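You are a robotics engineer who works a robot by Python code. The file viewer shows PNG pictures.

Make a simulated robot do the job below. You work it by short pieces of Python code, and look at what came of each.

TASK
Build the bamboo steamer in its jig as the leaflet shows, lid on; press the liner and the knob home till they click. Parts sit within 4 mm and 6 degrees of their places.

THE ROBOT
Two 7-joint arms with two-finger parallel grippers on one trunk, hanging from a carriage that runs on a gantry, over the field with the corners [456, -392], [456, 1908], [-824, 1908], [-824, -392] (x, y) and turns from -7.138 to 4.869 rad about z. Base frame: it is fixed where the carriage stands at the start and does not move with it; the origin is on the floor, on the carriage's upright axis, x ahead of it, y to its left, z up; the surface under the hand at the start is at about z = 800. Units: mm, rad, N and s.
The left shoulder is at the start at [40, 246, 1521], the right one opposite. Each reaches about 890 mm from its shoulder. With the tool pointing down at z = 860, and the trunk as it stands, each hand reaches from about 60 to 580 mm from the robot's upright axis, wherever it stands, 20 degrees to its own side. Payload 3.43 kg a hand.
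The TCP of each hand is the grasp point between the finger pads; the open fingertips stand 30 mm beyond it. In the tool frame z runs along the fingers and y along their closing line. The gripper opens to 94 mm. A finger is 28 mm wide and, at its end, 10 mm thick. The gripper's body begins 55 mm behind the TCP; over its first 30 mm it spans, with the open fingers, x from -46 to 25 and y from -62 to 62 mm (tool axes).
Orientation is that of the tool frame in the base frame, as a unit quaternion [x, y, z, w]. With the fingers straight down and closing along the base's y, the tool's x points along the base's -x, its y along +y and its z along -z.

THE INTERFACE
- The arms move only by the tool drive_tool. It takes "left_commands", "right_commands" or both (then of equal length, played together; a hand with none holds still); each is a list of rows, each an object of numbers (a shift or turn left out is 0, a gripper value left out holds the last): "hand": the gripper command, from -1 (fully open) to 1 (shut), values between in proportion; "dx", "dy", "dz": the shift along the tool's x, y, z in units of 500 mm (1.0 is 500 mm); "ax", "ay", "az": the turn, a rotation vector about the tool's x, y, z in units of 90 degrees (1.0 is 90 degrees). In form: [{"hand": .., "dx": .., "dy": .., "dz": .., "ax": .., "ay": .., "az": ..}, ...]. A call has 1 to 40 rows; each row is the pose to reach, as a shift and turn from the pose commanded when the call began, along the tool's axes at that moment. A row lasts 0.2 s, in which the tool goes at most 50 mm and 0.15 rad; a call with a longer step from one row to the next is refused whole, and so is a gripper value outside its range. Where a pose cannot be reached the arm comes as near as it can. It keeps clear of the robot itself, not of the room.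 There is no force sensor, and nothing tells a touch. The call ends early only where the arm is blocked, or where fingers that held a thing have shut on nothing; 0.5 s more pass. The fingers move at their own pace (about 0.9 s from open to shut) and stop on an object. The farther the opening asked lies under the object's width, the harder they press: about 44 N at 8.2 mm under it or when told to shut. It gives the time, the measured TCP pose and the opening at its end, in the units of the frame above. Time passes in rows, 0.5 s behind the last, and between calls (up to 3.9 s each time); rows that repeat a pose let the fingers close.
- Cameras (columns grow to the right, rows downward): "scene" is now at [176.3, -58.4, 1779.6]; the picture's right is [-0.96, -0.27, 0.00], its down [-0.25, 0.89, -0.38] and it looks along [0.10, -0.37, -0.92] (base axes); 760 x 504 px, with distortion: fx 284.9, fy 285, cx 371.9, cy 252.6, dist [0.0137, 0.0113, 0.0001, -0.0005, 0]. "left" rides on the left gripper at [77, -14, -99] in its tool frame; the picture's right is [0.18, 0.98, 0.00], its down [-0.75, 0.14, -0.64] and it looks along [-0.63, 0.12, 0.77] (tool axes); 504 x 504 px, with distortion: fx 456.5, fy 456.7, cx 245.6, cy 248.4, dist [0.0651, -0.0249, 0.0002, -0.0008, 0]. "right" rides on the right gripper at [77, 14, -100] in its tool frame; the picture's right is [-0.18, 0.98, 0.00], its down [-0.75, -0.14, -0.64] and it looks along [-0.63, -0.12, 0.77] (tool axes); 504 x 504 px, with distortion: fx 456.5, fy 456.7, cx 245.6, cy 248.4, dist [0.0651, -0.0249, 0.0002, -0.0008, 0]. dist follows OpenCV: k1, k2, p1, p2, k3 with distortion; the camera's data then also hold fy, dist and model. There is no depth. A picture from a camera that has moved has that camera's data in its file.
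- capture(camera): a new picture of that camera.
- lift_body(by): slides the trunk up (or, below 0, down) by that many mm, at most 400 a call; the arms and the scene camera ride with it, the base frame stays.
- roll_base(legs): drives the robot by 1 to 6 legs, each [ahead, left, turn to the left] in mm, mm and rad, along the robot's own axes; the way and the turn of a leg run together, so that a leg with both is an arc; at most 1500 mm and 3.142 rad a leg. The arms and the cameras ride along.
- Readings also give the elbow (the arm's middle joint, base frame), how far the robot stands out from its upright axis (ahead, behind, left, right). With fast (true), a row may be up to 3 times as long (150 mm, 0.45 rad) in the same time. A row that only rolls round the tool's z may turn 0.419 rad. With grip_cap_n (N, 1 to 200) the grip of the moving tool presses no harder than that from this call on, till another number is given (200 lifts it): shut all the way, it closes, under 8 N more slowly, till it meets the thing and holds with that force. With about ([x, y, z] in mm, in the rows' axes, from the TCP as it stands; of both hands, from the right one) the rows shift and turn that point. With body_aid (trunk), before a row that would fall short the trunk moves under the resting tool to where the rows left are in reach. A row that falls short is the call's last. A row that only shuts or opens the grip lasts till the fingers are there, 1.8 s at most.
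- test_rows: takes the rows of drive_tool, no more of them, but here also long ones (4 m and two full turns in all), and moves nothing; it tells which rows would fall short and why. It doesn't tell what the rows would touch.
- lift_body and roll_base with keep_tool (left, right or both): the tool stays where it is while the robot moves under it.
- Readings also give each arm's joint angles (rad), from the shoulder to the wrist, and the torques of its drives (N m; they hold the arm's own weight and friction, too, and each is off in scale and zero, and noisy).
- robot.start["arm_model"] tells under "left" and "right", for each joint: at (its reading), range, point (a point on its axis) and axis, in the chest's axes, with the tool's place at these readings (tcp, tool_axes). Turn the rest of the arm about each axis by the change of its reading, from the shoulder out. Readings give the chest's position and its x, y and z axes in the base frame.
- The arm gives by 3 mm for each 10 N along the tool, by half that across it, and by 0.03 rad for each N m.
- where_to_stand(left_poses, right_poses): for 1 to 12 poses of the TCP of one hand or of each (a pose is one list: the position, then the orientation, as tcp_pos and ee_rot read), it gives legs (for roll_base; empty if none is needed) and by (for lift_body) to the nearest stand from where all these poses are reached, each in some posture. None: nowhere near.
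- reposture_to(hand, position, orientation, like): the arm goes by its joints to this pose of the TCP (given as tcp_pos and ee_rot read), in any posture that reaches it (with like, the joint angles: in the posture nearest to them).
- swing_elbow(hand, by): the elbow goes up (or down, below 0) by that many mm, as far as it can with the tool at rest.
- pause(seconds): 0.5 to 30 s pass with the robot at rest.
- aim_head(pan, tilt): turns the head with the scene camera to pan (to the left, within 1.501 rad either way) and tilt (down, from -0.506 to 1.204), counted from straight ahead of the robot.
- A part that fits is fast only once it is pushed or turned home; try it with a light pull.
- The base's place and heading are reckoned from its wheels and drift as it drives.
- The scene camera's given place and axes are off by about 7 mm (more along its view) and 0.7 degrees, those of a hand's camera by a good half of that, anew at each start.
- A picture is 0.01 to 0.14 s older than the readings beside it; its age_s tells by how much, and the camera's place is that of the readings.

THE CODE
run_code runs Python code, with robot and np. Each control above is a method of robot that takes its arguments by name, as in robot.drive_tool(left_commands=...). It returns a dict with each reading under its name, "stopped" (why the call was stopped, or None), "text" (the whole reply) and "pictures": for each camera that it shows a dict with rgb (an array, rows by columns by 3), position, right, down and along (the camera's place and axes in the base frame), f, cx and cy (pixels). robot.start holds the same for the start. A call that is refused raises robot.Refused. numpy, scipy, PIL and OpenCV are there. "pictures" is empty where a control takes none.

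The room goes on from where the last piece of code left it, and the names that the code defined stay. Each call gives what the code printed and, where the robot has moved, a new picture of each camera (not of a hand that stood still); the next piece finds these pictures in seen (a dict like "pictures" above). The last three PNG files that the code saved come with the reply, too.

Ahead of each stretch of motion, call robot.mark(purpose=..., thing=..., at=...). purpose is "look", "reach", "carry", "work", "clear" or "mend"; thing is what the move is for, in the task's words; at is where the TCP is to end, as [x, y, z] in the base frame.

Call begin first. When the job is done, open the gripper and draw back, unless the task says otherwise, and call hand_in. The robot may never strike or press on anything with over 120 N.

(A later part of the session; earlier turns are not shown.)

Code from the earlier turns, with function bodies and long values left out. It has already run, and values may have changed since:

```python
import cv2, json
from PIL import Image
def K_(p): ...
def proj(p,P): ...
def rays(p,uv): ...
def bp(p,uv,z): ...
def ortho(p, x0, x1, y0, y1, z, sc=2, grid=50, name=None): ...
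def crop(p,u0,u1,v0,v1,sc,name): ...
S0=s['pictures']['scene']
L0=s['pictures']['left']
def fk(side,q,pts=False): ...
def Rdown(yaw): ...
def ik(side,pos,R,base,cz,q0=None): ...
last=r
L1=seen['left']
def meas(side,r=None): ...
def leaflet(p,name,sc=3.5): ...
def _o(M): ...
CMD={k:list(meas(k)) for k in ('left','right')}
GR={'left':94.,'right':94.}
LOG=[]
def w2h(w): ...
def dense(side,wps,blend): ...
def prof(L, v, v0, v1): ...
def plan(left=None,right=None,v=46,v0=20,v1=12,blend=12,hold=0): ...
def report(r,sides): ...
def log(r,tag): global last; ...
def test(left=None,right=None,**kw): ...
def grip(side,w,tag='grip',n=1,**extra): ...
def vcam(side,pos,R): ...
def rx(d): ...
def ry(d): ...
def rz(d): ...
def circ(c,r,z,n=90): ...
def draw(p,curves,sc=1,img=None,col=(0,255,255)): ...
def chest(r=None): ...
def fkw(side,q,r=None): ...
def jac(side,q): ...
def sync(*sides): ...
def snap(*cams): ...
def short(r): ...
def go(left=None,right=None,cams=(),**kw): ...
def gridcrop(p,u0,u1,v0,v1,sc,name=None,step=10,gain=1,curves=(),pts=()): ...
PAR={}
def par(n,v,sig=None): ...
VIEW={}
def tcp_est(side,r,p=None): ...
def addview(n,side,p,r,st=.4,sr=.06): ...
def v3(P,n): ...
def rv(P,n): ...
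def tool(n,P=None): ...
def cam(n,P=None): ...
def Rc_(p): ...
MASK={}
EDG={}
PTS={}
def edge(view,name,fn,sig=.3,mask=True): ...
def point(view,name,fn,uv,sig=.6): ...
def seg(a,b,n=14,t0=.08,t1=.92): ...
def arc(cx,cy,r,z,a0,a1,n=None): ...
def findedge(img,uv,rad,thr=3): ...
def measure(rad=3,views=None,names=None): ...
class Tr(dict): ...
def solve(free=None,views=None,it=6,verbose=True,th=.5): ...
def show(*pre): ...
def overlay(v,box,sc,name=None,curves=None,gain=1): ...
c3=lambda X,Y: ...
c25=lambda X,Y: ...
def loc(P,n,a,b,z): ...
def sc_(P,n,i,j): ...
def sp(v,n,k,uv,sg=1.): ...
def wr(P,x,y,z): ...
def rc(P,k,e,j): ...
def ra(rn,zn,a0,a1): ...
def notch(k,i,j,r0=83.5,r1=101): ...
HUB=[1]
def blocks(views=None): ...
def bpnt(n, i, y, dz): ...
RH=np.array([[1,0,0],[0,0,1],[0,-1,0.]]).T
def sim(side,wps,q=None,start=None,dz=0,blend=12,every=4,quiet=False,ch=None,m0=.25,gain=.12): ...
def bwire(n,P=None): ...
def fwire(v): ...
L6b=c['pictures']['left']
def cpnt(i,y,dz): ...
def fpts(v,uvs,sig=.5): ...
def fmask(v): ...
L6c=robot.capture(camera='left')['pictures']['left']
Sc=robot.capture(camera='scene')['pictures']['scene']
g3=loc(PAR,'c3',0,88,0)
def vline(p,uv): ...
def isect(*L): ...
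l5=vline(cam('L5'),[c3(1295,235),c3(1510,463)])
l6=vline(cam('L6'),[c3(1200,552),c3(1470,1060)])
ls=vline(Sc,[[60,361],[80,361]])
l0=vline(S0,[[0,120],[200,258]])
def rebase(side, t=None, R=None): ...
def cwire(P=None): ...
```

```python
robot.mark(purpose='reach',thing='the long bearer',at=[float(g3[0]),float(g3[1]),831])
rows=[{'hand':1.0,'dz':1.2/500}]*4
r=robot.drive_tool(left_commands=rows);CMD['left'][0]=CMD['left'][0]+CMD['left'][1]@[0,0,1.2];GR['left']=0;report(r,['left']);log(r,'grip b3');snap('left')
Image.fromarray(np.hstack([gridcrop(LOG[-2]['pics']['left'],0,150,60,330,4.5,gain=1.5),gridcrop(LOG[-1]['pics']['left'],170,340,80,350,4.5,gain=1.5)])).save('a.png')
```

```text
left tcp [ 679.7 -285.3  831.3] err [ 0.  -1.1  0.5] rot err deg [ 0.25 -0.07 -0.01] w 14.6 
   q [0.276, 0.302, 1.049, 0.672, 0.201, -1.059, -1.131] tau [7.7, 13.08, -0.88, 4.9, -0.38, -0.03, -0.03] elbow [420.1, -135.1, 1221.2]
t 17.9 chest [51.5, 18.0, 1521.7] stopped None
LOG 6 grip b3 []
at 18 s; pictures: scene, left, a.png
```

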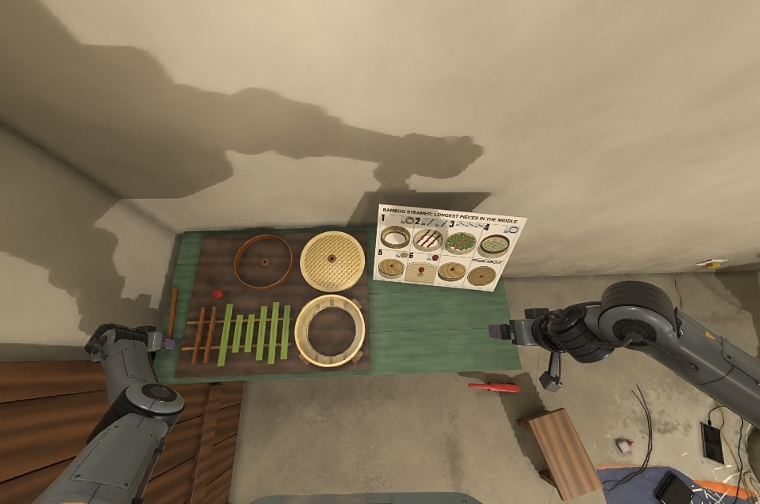

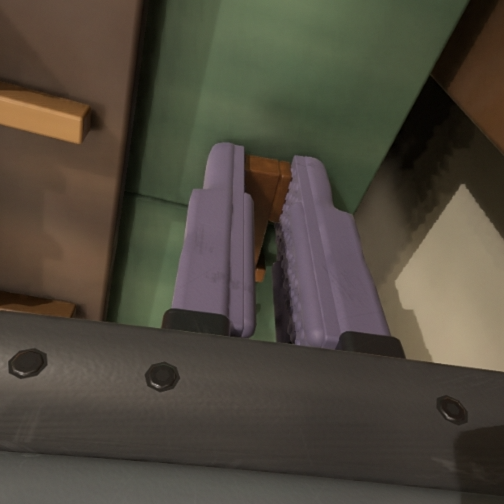

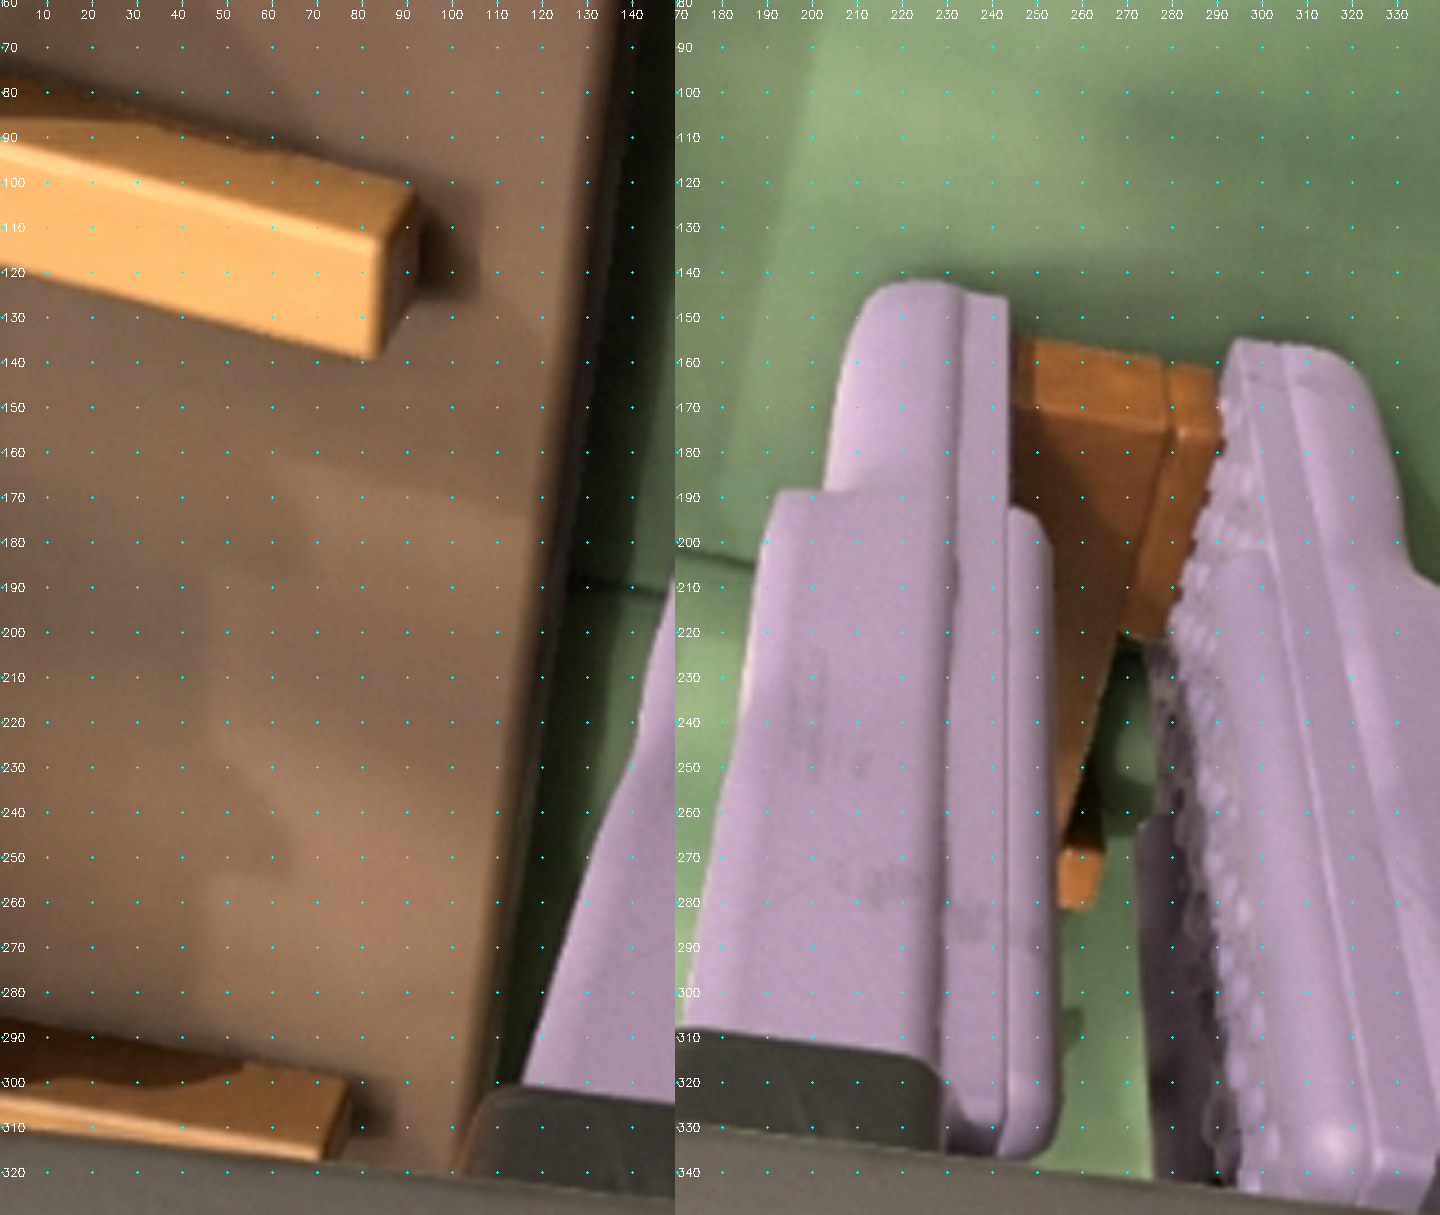

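```python
point('L7','rl01',lambda P:rc(P,0,1,-1),(83.5,139.3),1.);point('L7','rl11',lambda P:rc(P,1,1,-1),(72,317.5),1.);point('L7','rl01b',lambda P:wr(P,P['rl_x1'],P['rl_y0']+4,P['mat_z']),(93.5,101),1.5)
edge('L7','rail0',lambda P:seg(wr(P,604,P['rl_y0']-4,P['rl_z']),wr(P,624,P['rl_y0']-4,P['rl_z']),10))
edge('L7','tbx',EDG[('L5','tbx')][0],.5)
measure(3,['L7']);solve(th=1);show('left_','rl','mat','tb')
HL=np.array([148,-310,950.])
WL=[([672,-282,880],Rdown(4)),([600,-290,935],Rdown(-8)),(HL,RH)]
WR=[([-150,-320,1020],Rdown(45)),([10,-337,1010],Rdown(90),50)]
ss,p,Q,w=dense('left',WL,12)
for i in np.linspace(0,len(ss)-1,14).astype(int): print(p[i].round(),(p[i]+Q[i].apply([-185,0,27])).round())
q2=sim('left',WL,every=5);q4=sim('right',WR,every=3)
q5=sim('right',[([61,-337,1000],),([61,-337,972],),([61,-337,972],),([158,-307,920],Rdown(0)),([158,-307,851],)],q=q4,start=WR[-1][:2])
test(left=WL,right=WR)
```

```text
median abs 0.11 n 1192 bad: [('L2', 'nc', 1.1), ('L7', 'rl11', 6.2), ('L7', 'rl01b', 2.2)]
left_tx=2.62(0.43)  left_rx=0.08(0.06)  left_ty=-5.67(0.22)  left_ry=0.27(0.08)  left_tz=-2.39(0.74)  left_rz=-0.13(0.06)  rl_x0=288.18(0.43)  rl_x1=625.95(0.35)  rl_y0=-269.35(0.51)  rl_y1=-349.27(0.60)  rl_w=8.00(0.01)  rl_z=820.03(0.84)  mat_x0=36.06(0.53)  mat_x1=634.96(0.33)  mat_y0=-186.00(30.00)  mat_y1=-660.00(30.00)  mat_z=810.47(0.98)  tb_x=713.21(2.02)  tb_z=803.73(4.14)  tb_y1=-296.00(30.00)
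[ 680. -284.  831.] [ 696. -468.  804.]
[ 662. -283.  887.] [ 669. -468.  860.]
[ 613. -289.  925.] [ 594. -473.  898.]
[ 569. -291.  936.] [ 531. -474.  923.]
[ 527. -293.  937.] [ 470. -471.  941.]
[ 485. -295.  939.] [ 409. -465.  956.]
[ 442. -297.  940.] [ 348. -456.  968.]
[ 401. -299.  942.] [ 287. -443.  977.]
[ 359. -301.  943.] [ 227. -428.  982.]
[ 316. -303.  944.] [ 169. -411.  983.]
[ 274. -304.  946.] [ 113. -393.  980.]
[ 232. -306.  947.] [  60. -374.  973.]
[ 190. -308.  949.] [  10. -355.  963.]
[ 148. -310.  950.] [ -37. -337.  950.]
[ 680. -284.  831.] [ 0.28  0.3   1.05  0.67  0.2  -1.06 -1.13] margin 0.63 j4 elbow [ 421. -132. 1223.]
[ 632. -286.  910.] [ 0.11  0.08  0.93  1.28  0.27 -1.4  -1.22] margin 0.48 j2 elbow [ 347.  -86. 1190.]
[ 560. -292.  936.] [-0.03 -0.14  0.85  1.62  0.22 -1.35 -1.3 ] margin 0.26 j2 elbow [ 271.  -39. 1183.]
[ 493. -295.  939.] [-0.19 -0.36  0.79  1.81  0.02 -1.03 -1.27] margin 0.04 j2 elbow [ 200.   13. 1198.]
[ 425. -298.  941.] [-0.49 -0.29  0.42  1.87  0.05 -0.65 -1.12] margin 0.11 j2 elbow [ 215.  105. 1219.]
[ 358. -301.  943.] [-0.64 -0.2   0.12  1.82  0.22 -0.26 -1.17] margin 0.20 j2 elbow [ 237.  146. 1235.]
[ 291. -304.  945.] [-0.66 -0.17 -0.06  1.69  0.3   0.11 -1.29] margin 0.24 j2 elbow [ 243.  152. 1238.]
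[ 223. -307.  948.] [-0.61 -0.15 -0.18  1.51  0.33  0.45 -1.42] margin 0.25 j2 elbow [ 245.  138. 1229.]
[ 156. -310.  950.] [-0.5  -0.13 -0.3   1.29  0.35  0.75 -1.57] margin 0.27 j2 elbow [ 248.  108. 1214.]
[ 148. -310.  950.] [-0.49 -0.13 -0.32  1.27  0.35  0.78 -1.59] margin 0.28 j2 elbow [ 248.  104. 1212.]
  worst margin 0.03 j2 err 0.1 smin 0.066 [-0.49 -0.13 -0.32  1.27  0.35  0.78 -1.59] elbow [ 248.  104. 1212.]
[-302. -260. 1114.] [ 0.08  1.28 -0.49  2.3  -1.37 -0.57  2.3 ] margin 0.10 j5 elbow [-516.  -45. 1412.]
[-268. -274. 1093.] [ 0.31  1.15 -0.73  2.22 -1.44 -0.62  2.2 ] margin 0.03 j5 elbow [-497.  -79. 1378.]
[-234. -287. 1072.] [ 0.5   1.04 -0.97  2.14 -1.44 -0.64  2.09] margin 0.03 j5 elbow [-478. -117. 1361.]
[-200. -300. 1051.] [ 0.66  0.93 -1.18  2.04 -1.41 -0.64  1.97] margin 0.06 j5 elbow [-454. -157. 1352.]
[-167. -313. 1030.] [ 0.79  0.82 -1.36  1.93 -1.36 -0.62  1.83] margin 0.10 j5 elbow [-426. -195. 1347.]
[-131. -322. 1019.] [ 0.89  0.7  -1.49  1.85 -1.33 -0.6   1.72] margin 0.14 j5 elbow [-396. -229. 1347.]
[ -94. -326. 1017.] [ 0.97  0.59 -1.6   1.81 -1.31 -0.57  1.64] margin 0.16 j5 elbow [-365. -257. 1352.]
[ -58. -330. 1014.] [ 1.03  0.48 -1.69  1.75 -1.28 -0.53  1.53] margin 0.19 j5 elbow [-330. -282. 1357.]
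[ -21. -334. 1012.] [ 1.08  0.36 -1.75  1.68 -1.26 -0.49  1.41] margin 0.21 j5 elbow [-293. -300. 1362.]
[  10. -337. 1010.] [ 1.11  0.26 -1.8   1.61 -1.24 -0.46  1.3 ] margin 0.23 j5 elbow [-260. -312. 1367.]
  worst margin 0.03 j5 err 0.1 smin 0.059 [ 1.11  0.26 -1.8   1.61 -1.24 -0.46  1.3 ] elbow [-260. -312. 1367.]
[  10. -337. 1010.] [ 1.11  0.26 -1.8   1.61 -1.24 -0.46  1.3 ] margin 0.23 j5 elbow [-260. -312. 1367.]
[  62. -337.  976.] [ 1.06  0.09 -1.83  1.4  -1.18 -0.45  1.26] margin 0.29 j5 elbow [-203. -309. 1348.]
[  76. -332.  964.] [ 1.    0.05 -1.79  1.33 -1.18 -0.49  1.46] margin 0.29 j5 elbow [-190. -299. 1333.]
[  91. -328.  956.] [ 0.95  0.02 -1.75  1.27 -1.19 -0.53  1.66] margin 0.28 j5 elbow [-177. -289. 1320.]
[ 106. -323.  948.] [ 0.9  -0.02 -1.7   1.2  -1.19 -0.58  1.85] margin 0.27 j5 elbow [-164. -279. 1308.]
[ 120. -319.  940.] [ 0.85 -0.06 -1.66  1.13 -1.19 -0.63  2.04] margin 0.28 j5 elbow [-150. -267. 1297.]
[ 135. -314.  932.] [ 0.8  -0.1  -1.61  1.06 -1.17 -0.68  2.22] margin 0.29 j5 elbow [-136. -255. 1287.]
[ 150. -309.  924.] [ 0.75 -0.15 -1.56  0.99 -1.15 -0.73  2.38] margin 0.26 j2 elbow [-121. -243. 1279.]
[ 158. -307.  883.] [ 0.69 -0.22 -1.58  0.79 -0.99 -0.7   2.33] margin 0.18 j2 elbow [ -97. -224. 1271.]
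[ 158. -307.  851.] [ 0.65 -0.29 -1.61  0.59 -0.87 -0.64  2.2 ] margin 0.11 j2 elbow [ -75. -209. 1269.]
  worst margin 0.11 j2 err 0.0 smin 0.057 [ 0.65 -0.29 -1.61  0.59 -0.87 -0.64  2.2 ] elbow [ -75. -209. 1269.]
20 rows
every row is in reach
at 18 s; pictures: scene
```

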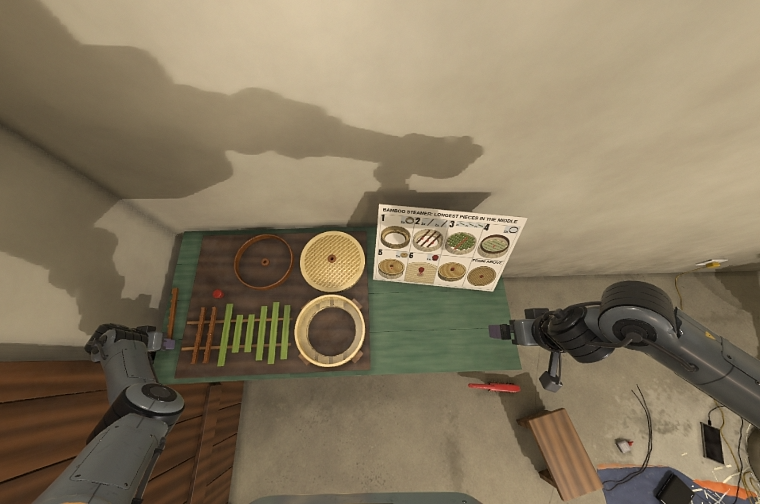

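```python
PTS.pop(('L7','rl11'));PTS.pop(('L7','rl01b'))
WL=[([672,-284,880],Rdown(4)),([590,-315,935],Rdown(-8)),([470,-340,940],Rdown(-20)),([185,-315,948],RH),(HL,RH)]
WR=[([-215,-310,1025],Rdown(25)),([5,-337,1025],Rdown(90))]
ss,p,Q,w=dense('left',WL,15);ss2,p2,Q2,_=dense('right',WR,15)
for f in np.linspace(0,1,16): i=int(f*(len(ss)-1));print(p[i].round(),(p[i]+Q[i].apply([-185,0,27])).round(),p2[int(f*(len(ss2)-1))].round())
q2=sim('left',WL,every=5,blend=15);q4=sim('right',WR,every=3,quiet=True)
```

```text
[ 680. -284.  831.] [ 696. -468.  804.] [-302. -260. 1114.]
[ 661. -288.  886.] [ 668. -473.  859.] [-282. -272. 1094.]
[ 612. -307.  920.] [ 596. -491.  893.] [-262. -283. 1073.]
[ 554. -322.  936.] [ 517. -504.  909.] [-242. -294. 1053.]
[ 493. -335.  939.] [ 437. -511.  912.] [-223. -305. 1034.]
[ 452. -338.  941.] [ 380. -510.  924.] [-202. -311. 1025.]
[ 424. -336.  941.] [ 336. -501.  940.] [-182. -314. 1025.]
[ 395. -333.  942.] [ 292. -489.  954.] [-161. -317. 1025.]
[ 367. -331.  943.] [ 248. -474.  964.] [-140. -319. 1025.]
[ 338. -328.  944.] [ 205. -456.  971.] [-119. -322. 1025.]
[ 310. -326.  944.] [ 162. -436.  975.] [ -99. -324. 1025.]
[ 282. -323.  945.] [ 122. -415.  975.] [ -78. -327. 1025.]
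[ 253. -321.  946.] [  83. -393.  971.] [ -57. -329. 1025.]
[ 225. -319.  947.] [  47. -371.  964.] [ -37. -332. 1025.]
[ 197. -316.  948.] [  13. -350.  953.] [ -16. -334. 1025.]
[ 148. -310.  950.] [ -37. -337.  950.] [   5. -337. 1025.]
[ 680. -284.  831.] [ 0.28  0.3   1.05  0.67  0.2  -1.06 -1.13] margin 0.63 j4 elbow [ 421. -132. 1223.]
[ 632. -299.  907.] [ 0.14  0.09  0.91  1.23  0.28 -1.38 -1.2 ] margin 0.50 j2 elbow [ 352.  -94. 1193.]
[ 544. -325.  937.] [ 0.01 -0.02  0.68  1.5   0.32 -1.5  -1.19] margin 0.38 j2 elbow [ 310.  -58. 1183.]
[ 459. -339.  940.] [-0.11 -0.09  0.46  1.65  0.34 -1.45 -1.16] margin 0.31 j2 elbow [ 280.  -18. 1182.]
[ 414. -335.  942.] [-0.29 -0.19  0.34  1.8   0.28 -1.13 -1.19] margin 0.21 j2 elbow [ 244.   41. 1193.]
[ 369. -331.  943.] [-0.47 -0.17  0.16  1.85  0.28 -0.76 -1.17] margin 0.23 j2 elbow [ 246.   98. 1210.]
[ 324. -327.  944.] [-0.58 -0.15  0.01  1.81  0.32 -0.37 -1.23] margin 0.25 j2 elbow [ 249.  130. 1224.]
[ 279. -323.  945.] [-0.61 -0.13 -0.1   1.69  0.33  0.02 -1.32] margin 0.27 j2 elbow [ 253.  140. 1229.]
[ 234. -319.  947.] [-0.58 -0.1  -0.2   1.52  0.34  0.39 -1.41] margin 0.30 j2 elbow [ 261.  132. 1224.]
[ 188. -315.  948.] [-0.5  -0.07 -0.29  1.32  0.35  0.72 -1.51] margin 0.34 j2 elbow [ 269.  108. 1211.]
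[ 148. -310.  950.] [-0.48 -0.12 -0.33  1.26  0.37  0.77 -1.57] margin 0.28 j2 elbow [ 250.  103. 1211.]
  worst margin 0.20 j2 err 0.1 smin 0.066 [-0.48 -0.12 -0.33  1.26  0.37  0.77 -1.57] elbow [ 250.  103. 1211.]
  worst margin 0.03 j5 err 0.1 smin 0.059 [ 1.16  0.27 -1.82  1.67 -1.24 -0.43  1.35] elbow [-265. -318. 1382.]
at 18 s; pictures: none, as the robot has not moved
```

```python
robot.mark(purpose='carry',thing='the long bearer',at=HL.tolist())
go(left=WL,right=WR,blend=15,v=44,v0=14,tag='handover approach',cams=['left','right','scene'])
addview('R2','right',LOG[-1]['pics']['right'],last);addview('L8','left',LOG[-1]['pics']['left'],last)
def ringwire():
    P=PAR;C=[ra('rg_Ro','rg_zt',0,360)(P),ra('rg_Ri','rg_zt',0,360)(P),ra('rg_rl','rg_zl',0,360)(P),ra('rg_Ri','rg_zl',0,360)(P)]
    return C+[notch(k,i,j,80,100)(P) for k in (-1,0,1) for i in (-1,1) for j in (-1,1)]
overlay('R2',(0,504,0,380),3,'a.png',ringwire());
```

```text
left tcp [ 149.  -311.9  950.1] err [ 1.  -1.9  0.1] rot err deg [0.16 0.   0.32] w 14.6 
   q [-0.48, -0.105, -0.36, 1.271, 0.417, 0.757, -1.538] tau [-1.35, -4.5, -2.88, 4.74, -0.51, 0.83, -0.03] elbow [257.0, 103.0, 1208.6]
right tcp [   6.1 -337.2 1024.2] err [ 1.1 -0.2 -0.8] rot err deg [ 0.11 -0.11 -0.11] w 94.1 
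   q [1.15, 0.279, -1.803, 1.672, -1.255, -0.435, 1.347] tau [15.45, -2.09, 6.71, 2.69, -0.01, -0.31, 0.25] elbow [-267.2, -318.8, 1378.3]
t 23.4 chest [50.7, 17.0, 1520.6] stopped None
LOG 7 handover approach []
at 23 s; pictures: scene, right, left, a.png
```

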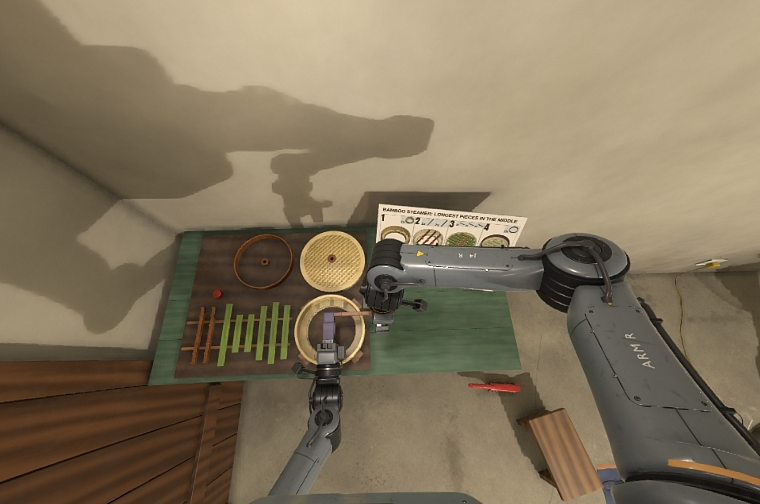

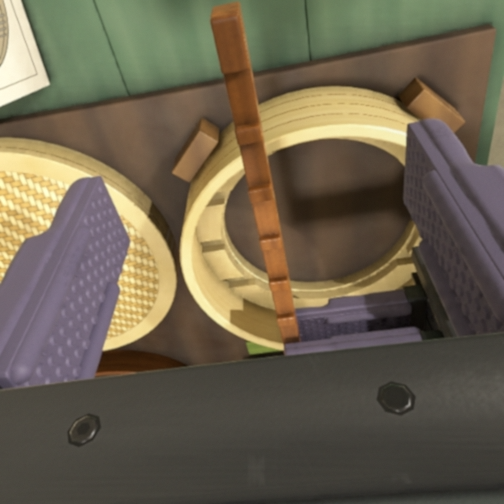

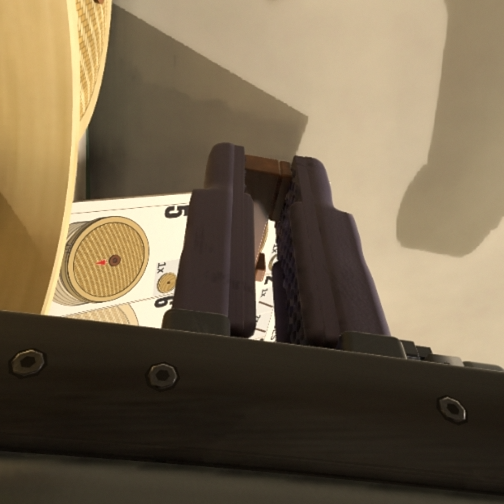

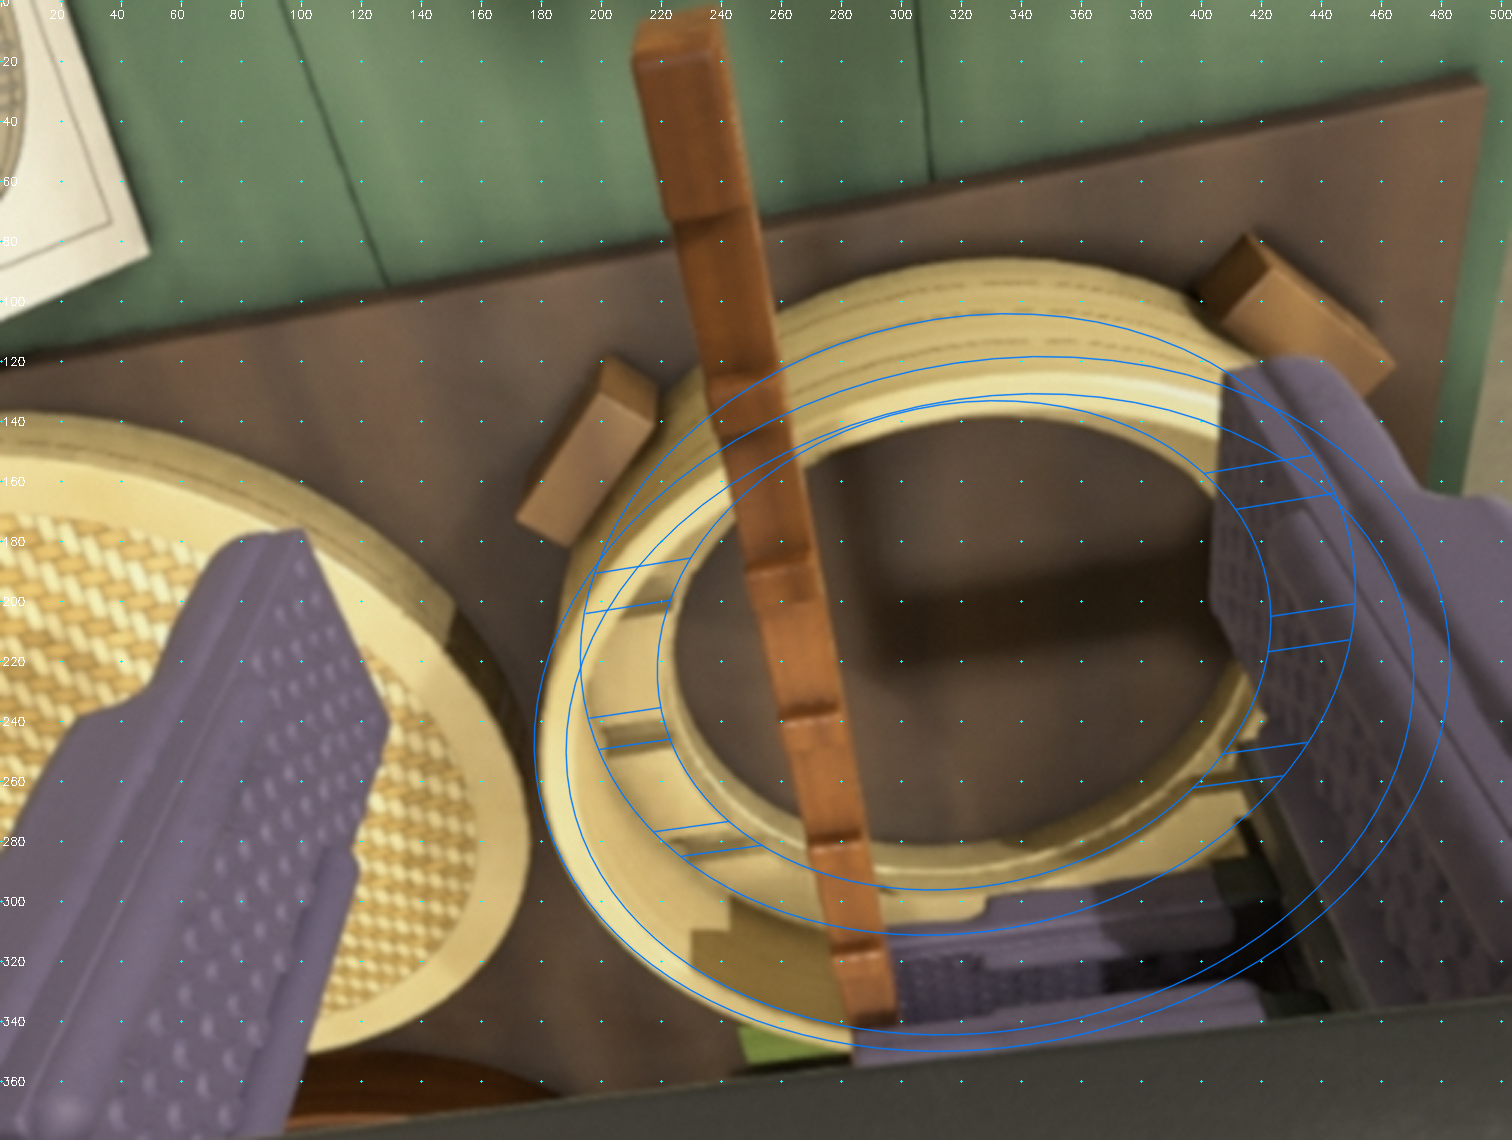

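```python
R2=VIEW['R2']['p']
Image.fromarray(np.hstack([gridcrop(R2,85,145,165,255,12),gridcrop(R2,385,445,115,205,12,gain=1.5)])).save('a.png')
Image.fromarray(np.hstack([gridcrop(R2,200,290,0,180,7,gain=1.3),gridcrop(R2,235,325,175,355,7,gain=1.3)])).save('b.png')
overlay('L8',(0,200,0,330),4,'c.png',ringwire());
```

```text
at 23 s; pictures: a.png, b.png, c.png
```

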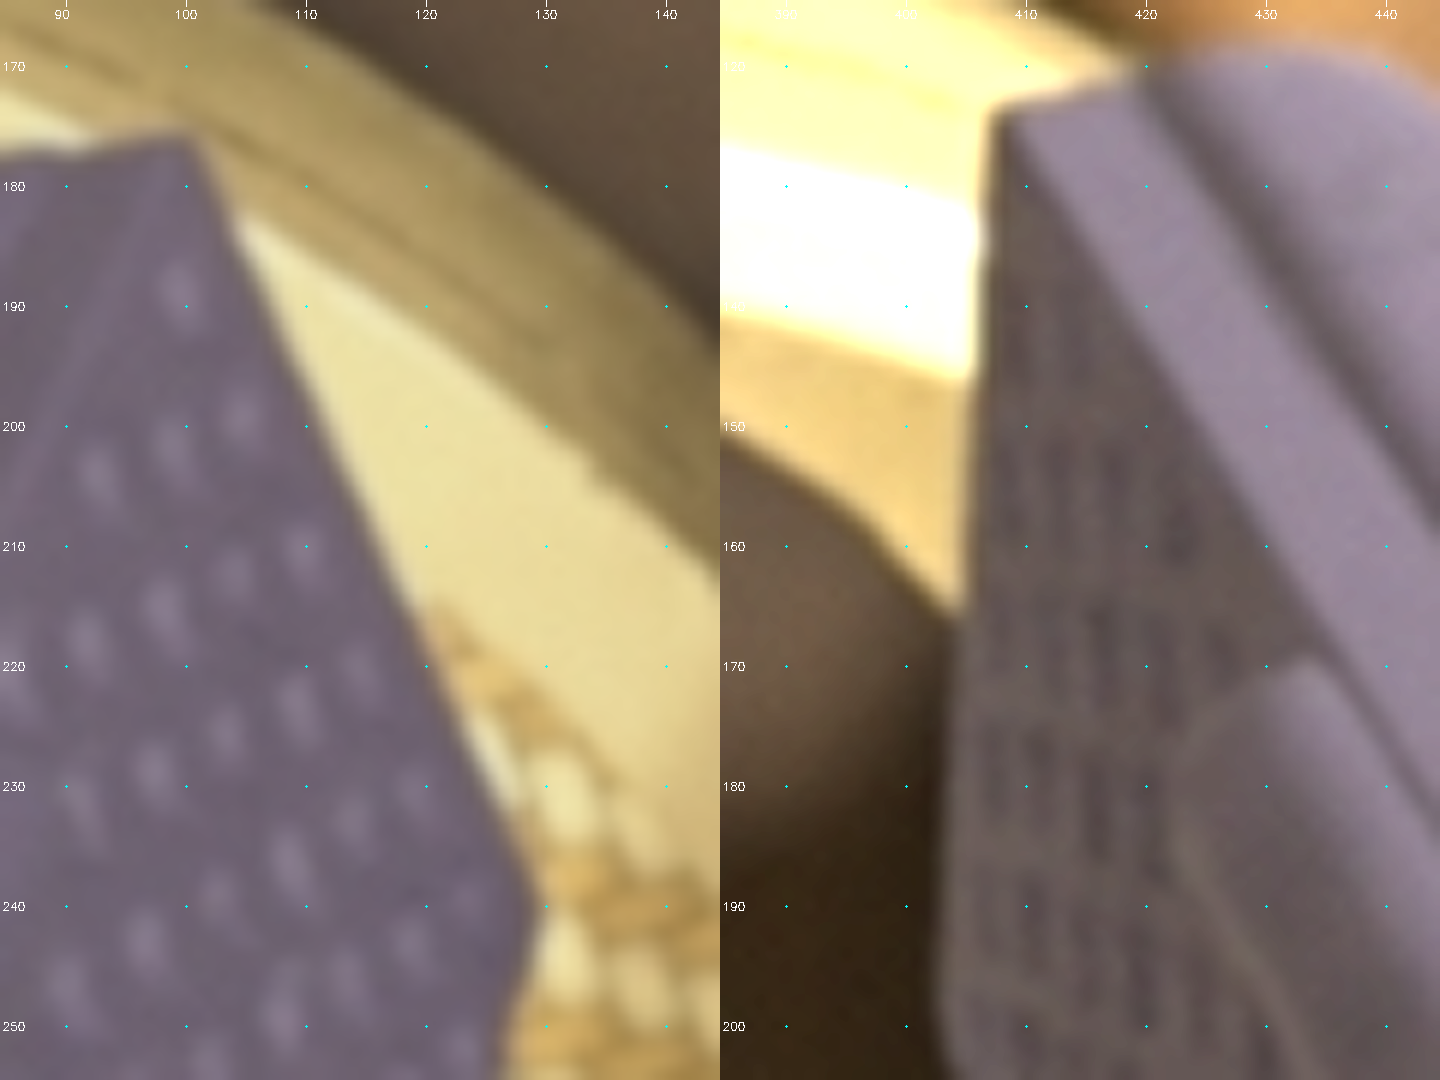

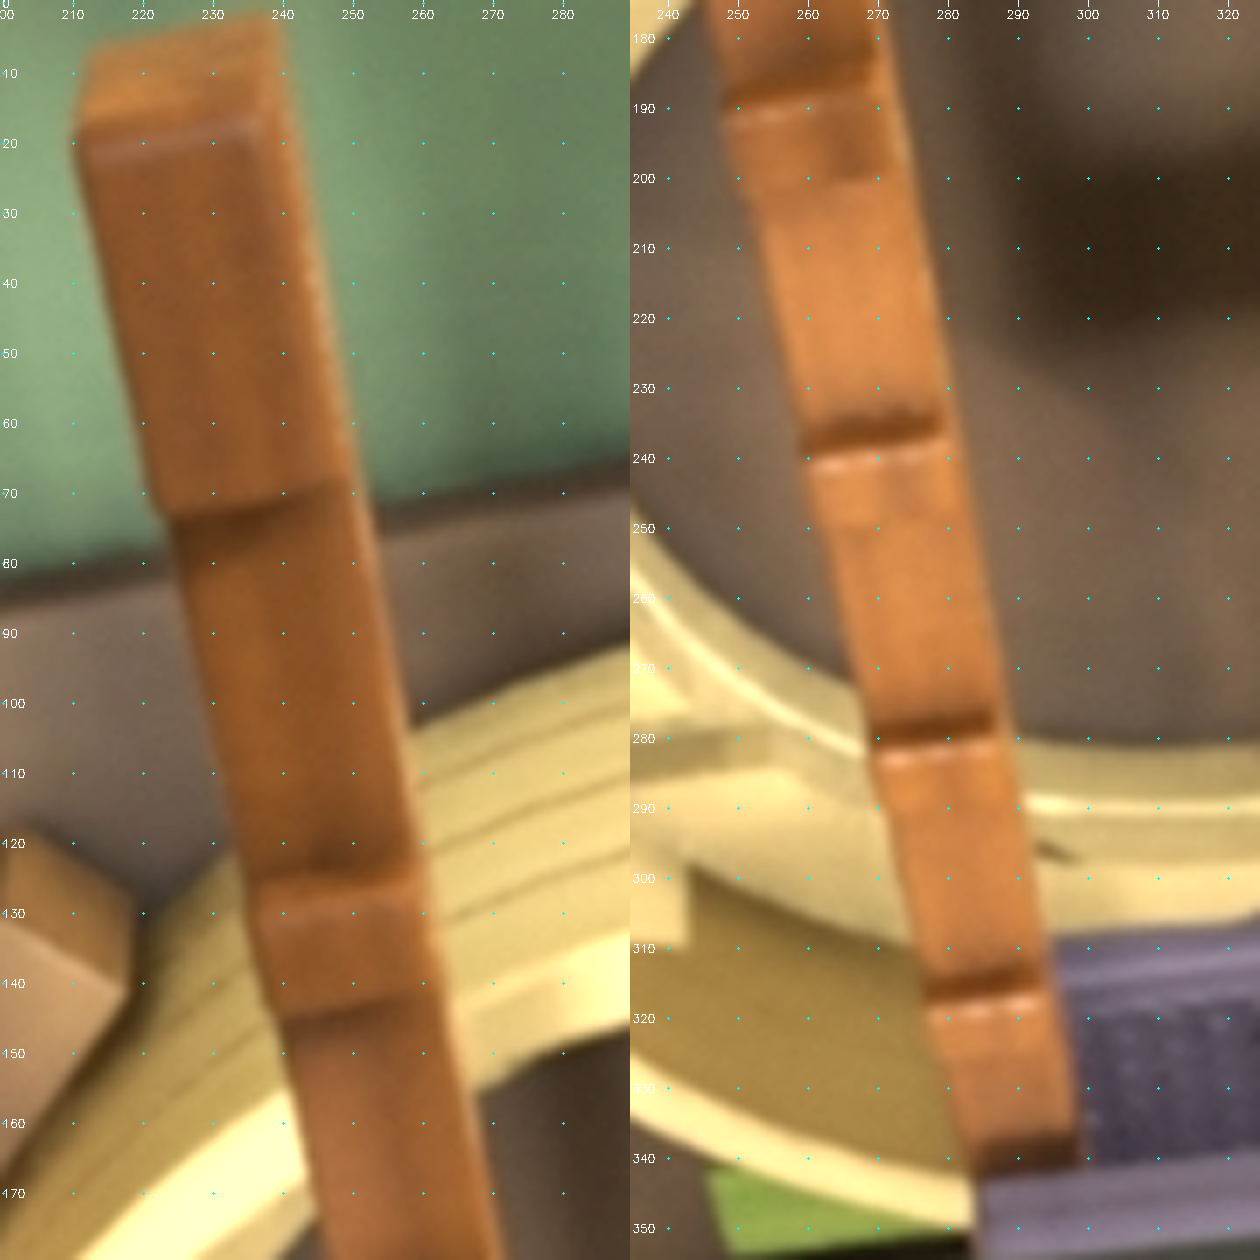

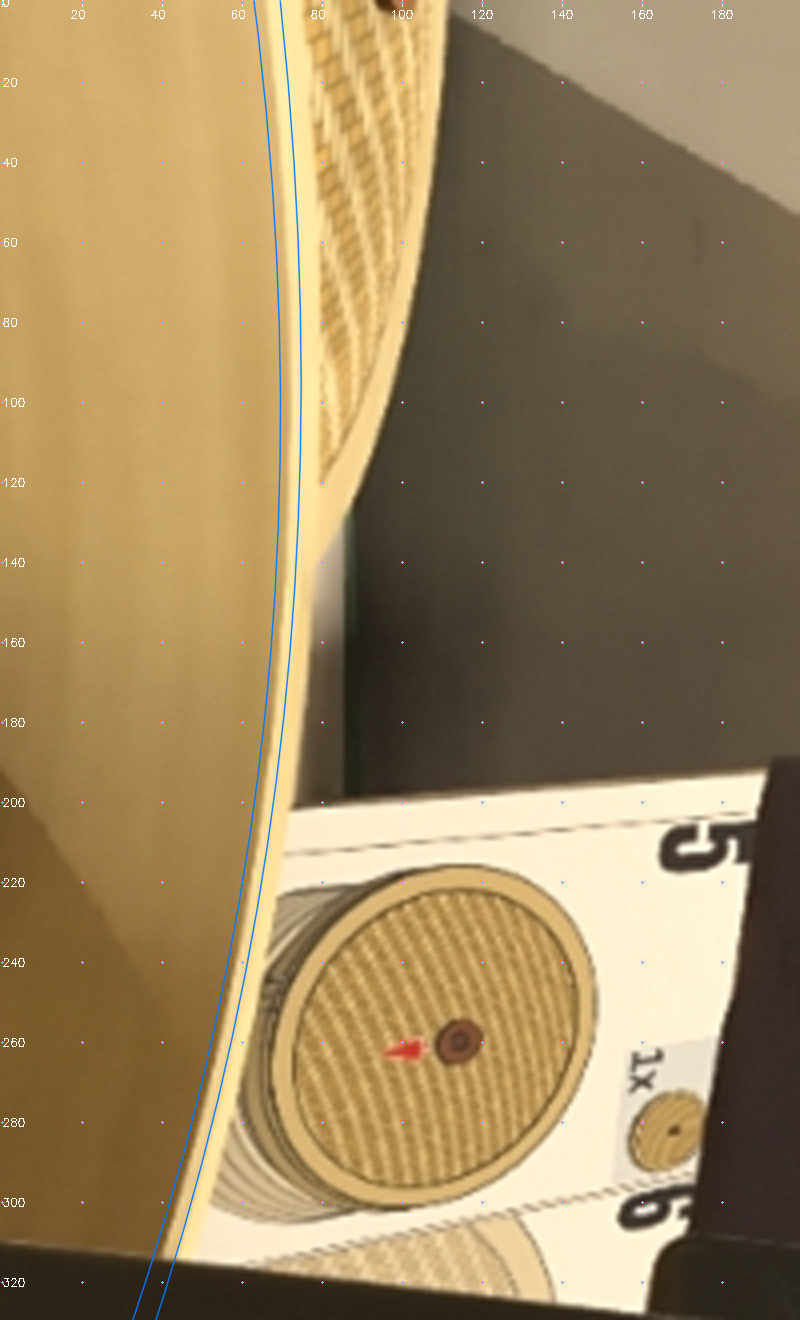

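```python
fpts('R2',{(1,-1):(100.8,175),(-1,-1):(130,240),(1,1):(406.8,123.4),(-1,1):(402.6,199.5)})
def bloc(P,L,i,y,dz):
    yy=y[1]*P[L]/2 if y[0]=='e' else y[0]*P['b_p']+y[1]*P['b_tw']/2
    return np.array([i*(P['b_w'] if dz==0 else P['b_W'])/2,yy,P['b_th']+P['b_h']-[0,P['b_th'],P['b_th']+P['b_h']][dz]])
par('b_W',9.8,.2)
NOM={}
def obj(n,pos,R,st=5,sr=2):
    NOM[n]=R
    for a,v in zip('xyz',pos): par(n+'_t'+a,v,st);par(n+'_r'+a,0,sr)
def opose(n,P=None): P=P or PAR;return v3(P,n+'_t'),rv(P,n+'_r')@NOM[n]
def hb(n,L,i,y,dz):
    def f(P): t,R=opose(n,P);return t+R@bloc(P,L,i,y,dz)
    return f
def hwire(n,L):
    C=[]
    for i in (-1,1):
        k_=[(('e',-1),2),(('e',-1),0)]
        for k in range(-3,3): k_+=[((k,1),0),((k,1),1),((k+1,-1),1),((k+1,-1),0)]
        k_+=[(('e',1),0),(('e',1),2),(('e',-1),2)];C.append(np.array([hb(n,L,i,y,dz)(PAR) for y,dz in k_]))
    return C
obj('h1',[62,-339,942],rz(-90))   # local y -> +x, local x -> -y
for k,(i,y,dz,uv) in enumerate([(1,('e',-1),2,(212,7)),(-1,('e',-1),2,(239,1.2)),(1,('e',-1),0,(210,20)),(1,(-3,1),0,(222.3,74.3)),(1,(-2,1),0,(239,145.3)),(1,(-1,-1),0,(247.7,190.8)),(1,(0,-1),0,(258.7,240.3)),(-1,(0,-1),0,(279.5,237)),(1,(1,-1),0,(268.5,282.3)),(-1,(1,-1),0,(287,279.6)),(1,(2,-1),0,(276.7,318.4)),(-1,(2,-1),0,(293.3,316))]): point('R2','h1%d'%k,hb('h1','b3_L',i,y,dz),uv,.8)
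for k,(i,y,dz,uv) in enumerate([(-1,(2,1),0,(265,268.5)),(-1,(2,-1),0,(261.8,282)),(-1,(3,-1),1,(268,219.8)),(-1,('e',1),1,(280.3,175.3)),(1,('e',1),1,(278.3,159.8))]): point('L8','h1%d'%k,hb('h1','b3_L',i,y,dz),uv,1.2)
point('R2','n0',lambda P:loc(P,'rg',P['rg_nw']/2,-79.8,P['rg_zl']),c3(678,745),2);point('R2','n1',lambda P:loc(P,'rg',P['rg_nw']/2,-100,P['rg_zl']),c3(606,755),2)
par('ld_x',158);par('ld_y',-540);par('ld_R',114);par('ld_r',99);par('ld_z',835);par('ld_zr',835);par('ld_zb',810);par('ld_zh',842);par('ld_rh',15)
def la(rn,zn,a0,a1,n=None): return lambda P:arc(P['ld_x'],P['ld_y'],P[rn],P[zn],a0,a1,n)
addview('L1','left',L1,dict(last,**{'left_tcp_pos':[-3.7,-503.6,1157.5],'left_ee_rot':[0.716,0.699,0.001,0.0],'left_joint angles':[0.552,-0.244,-0.595,1.318,0.363,-1.925,0.286],'left_width':93.9,'chest position':[51.2,17.4,1521.5],'chest axes':[[-0.0242,-0.9997,0.0],[0.9997,-0.0242,0.0],[0.0,0.0,1.0]]}))
hubf=lambda P:[P['ld_x'],P['ld_y'],P['ld_zh']]
point('L1','hub',hubf,c3(1272,247),1);point('L2','hub',hubf,(343.7,175.3),1)
HUB[0]=30;solve(verbose=False);HUB[0]=1
show('right_','ld','h1')
for v,uv in (('L2',[(228,165),(461.5,135),(330,252.5),(360,47)]),('R2',[c3(530,840),c3(320,1050),c3(100,462)]),('L8',[(111,10),(104,70),(88,122)]),('L1',[c3(882,230),c3(1160,549)])):
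    for z in (830,835,840): print(v,z,np.linalg.norm(bp(cam(v),uv,z)[:,:2]-[PAR['ld_x'],PAR['ld_y']],axis=1))
gridcrop(VIEW['L8']['p'],220,320,130,300,7,'a.png',gain=2.5);
```

```text
right_tx=3.75(0.36)  right_rx=0.15(0.12)  right_ty=-2.12(0.40)  right_ry=-0.02(0.11)  right_tz=1.23(0.59)  right_rz=-0.05(0.11)  h1_tx=60.93(0.44)  h1_rx=-0.32(0.85)  h1_ty=-338.33(0.43)  h1_ry=0.47(0.32)  h1_tz=942.92(0.60)  h1_rz=0.10(0.17)  ld_x=157.90(2.05)  ld_y=-544.71(2.19)  ld_R=114.00(30.00)  ld_r=99.00(30.00)  ld_z=835.00(30.00)  ld_zr=835.00(30.00)  ld_zb=810.00(30.00)  ld_zh=848.58(4.99)  ld_rh=15.00(30.00)
L2 830 [113.95 113.98 114.96 112.66]
L2 835 [113.77 112.34 110.66 114.15]
L2 840 [113.65 110.78 106.38 115.64]
R2 830 [112.7  116.84 112.38]
R2 835 [113.26 111.28 115.6 ]
R2 840 [114.04 105.89 118.84]
L8 830 [130.7  129.86 120.8 ]
L8 835 [107.42 109.55 107.92]
L8 840 [84.28 90.41 97.71]
L1 830 [113.56 114.92]
L1 835 [114.08 111.96]
L1 840 [114.63 109.02]
at 23 s; pictures: a.png
```

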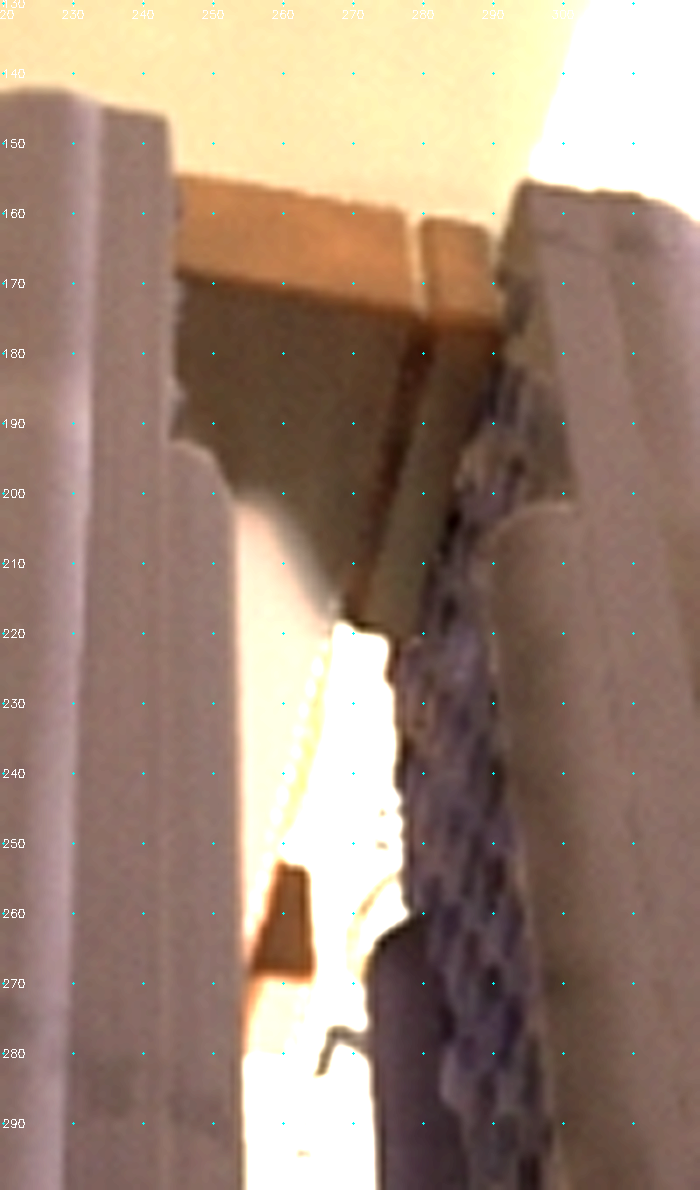

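```python
PAR.update(ld_z=834,ld_R=112.5,ld_y=-543.5,ld_x=158.3,ld_zr=834,ld_r=98.5,ld_zh=848)
m=MASK['right'].copy();cv2.fillPoly(m,[np.array([[203,0],[247,0],[300,298],[425,282],[430,360],[278,360]])],1);VIEW['R2']['mask']=m;fmask('L8')
edge('R2','ro',ra('rg_Ro','rg_zt',-92,-25));edge('R2','ri',ra('rg_Ri','rg_zc',150,250),.6);edge('R2','rb',ra('rg_Ro','rg_zb',152,205),1);edge('R2','rfb',ra('rg_rf','rg_zb',-80,70))
for k in (-1,0,1): edge('R2','n%d'%k,notch(k,1,-1,83,92 if k<0 else 97))
edge('R2','n1n',notch(1,1,1,82,88))
edge('R2','matx0',lambda P:seg(wr(P,P['mat_x0'],-190,P['mat_z']),wr(P,P['mat_x0'],-655,P['mat_z']),50),3);EDG.pop(('R2','matx0'))
edge('L8','ro',ra('rg_Ro','rg_zt',-110,-98))
edge('L8','ld',la('ld_R','ld_z',-175,-100));edge('L2','ld',la('ld_R','ld_z',-175,60));edge('L1','ld',la('ld_R','ld_z',-160,-30));edge('R2','ld',la('ld_R','ld_z',-30,80));edge('R2','ld2',la('ld_R','ld_z',110,190),.6);edge('R0','ld',la('ld_R','ld_z',-25,45))
edge('L2','ldr',la('ld_r','ld_zr',-180,180),1);edge('R2','ldb',la('ld_R','ld_zb',125,185));edge('L2','ldb',la('ld_R','ld_zb',125,165))
for v in ('L1','L2'): edge(v,'hubc',la('ld_rh','ld_zh',0,360,30),.5)
measure(4,['R2','L8','L1']);measure(4,['L2','R0'],['ld','hub']);solve(verbose=False);measure(2.5);solve(th=1)
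show('left_','right_','f','ld','h1','rg','R2','L8','mat','rl','sl','b_','b3')
overlay('R2',(0,504,0,380),3,'a.png');overlay('L2',(200,504,0,270),4,'b.png');
```

```text
median abs 0.12 n 1621 bad: [('R2', 'n0', 1.1), ('L4', 's6c0', 1.1), ('L2', 'nc', 1.0)]
left_tx=2.10(0.28)  left_rx=0.08(0.05)  left_ty=-5.57(0.18)  left_ry=0.30(0.06)  left_tz=-1.73(0.37)  left_rz=-0.14(0.05)  right_tx=3.23(0.29)  right_rx=0.06(0.09)  right_ty=-2.52(0.30)  right_ry=0.09(0.08)  right_tz=1.67(0.47)  right_rz=-0.15(0.08)  fa=13.69(0.07)  fd=0.60(0.13)  fz=30.08(0.32)  sl_w=19.74(0.14)  sl_z=823.87(0.42)  sl_l=191.83(0.39)  sl_m=168.11(0.37)  sl_s=116.42(0.46)  rl_x0=288.37(0.36)  rl_x1=626.01(0.33)  rl_y0=-269.62(0.34)  rl_y1=-349.49(0.42)  rl_w=8.00(0.01)  rl_z=819.46(0.44)  mat_x0=36.22(0.40)  mat_x1=635.14(0.30)  mat_y0=-186.00(30.00)  mat_y1=-660.00(30.00)  mat_z=809.11(0.65)  rg_x=158.04(0.26)  rg_y=-307.04(0.33)  rg_Ro=108.08(0.15)  rg_Ri=100.28(0.18)  rg_zt=868.90(0.34)  rg_rl=79.98(0.13)  rg_zl=830.58(0.42)  rg_rf=77.84(0.48)  rg_zf=821.03(0.46)  rg_nw=11.34(0.12)  rg_ns=44.89(0.09)  rg_a=0.01(0.08)  rg_Rt=102.50(30.00)  rg_zb=810.92(0.82)  rg_zc=869.53(0.62)  b_w=9.41(0.11)  b_h=11.81(0.12)  b_th=3.64(0.14)  b_L=170.22(0.32)  b_z=835.00(30.00)  b_p=27.91(0.06)  b_tw=6.57(0.16)  b3_x=663.15(0.34)  b3_y=-319.47(0.44)  b3_a=4.94(0.11)  b3_z=808.65(0.67)  b3_L=196.56(0.40)  R2_tx=-0.15(0.33)  R2_rx=-0.00(0.06)  R2_ty=0.02(0.34)  R2_ry=0.01(0.06)  R2_tz=0.13(0.34)  R2_rz=0.02(0.05)  L8_tx=-0.24(0.35)  L8_rx=0.03(0.06)  L8_ty=-0.07(0.37)  L8_ry=-0.02(0.06)  L8_tz=-0.01(0.35)  L8_rz=0.01(0.06)  R2_dw=0.07(0.14)  b_W=9.76(0.18)  h1_tx=61.06(0.39)  h1_rx=-0.14(0.85)  h1_ty=-338.17(0.38)  h1_ry=0.22(0.31)  h1_tz=942.36(0.58)  h1_rz=0.23(0.14)  ld_x=157.18(0.32)  ld_y=-544.22(0.50)  ld_R=113.01(0.18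)  ld_r=98.31(0.71)  ld_z=833.70(0.53)  ld_zr=833.37(2.11)  ld_zb=812.15(0.67)  ld_zh=849.74(0.78)  ld_rh=15.60(0.24)
at 23 s; pictures: a.png, b.png
```

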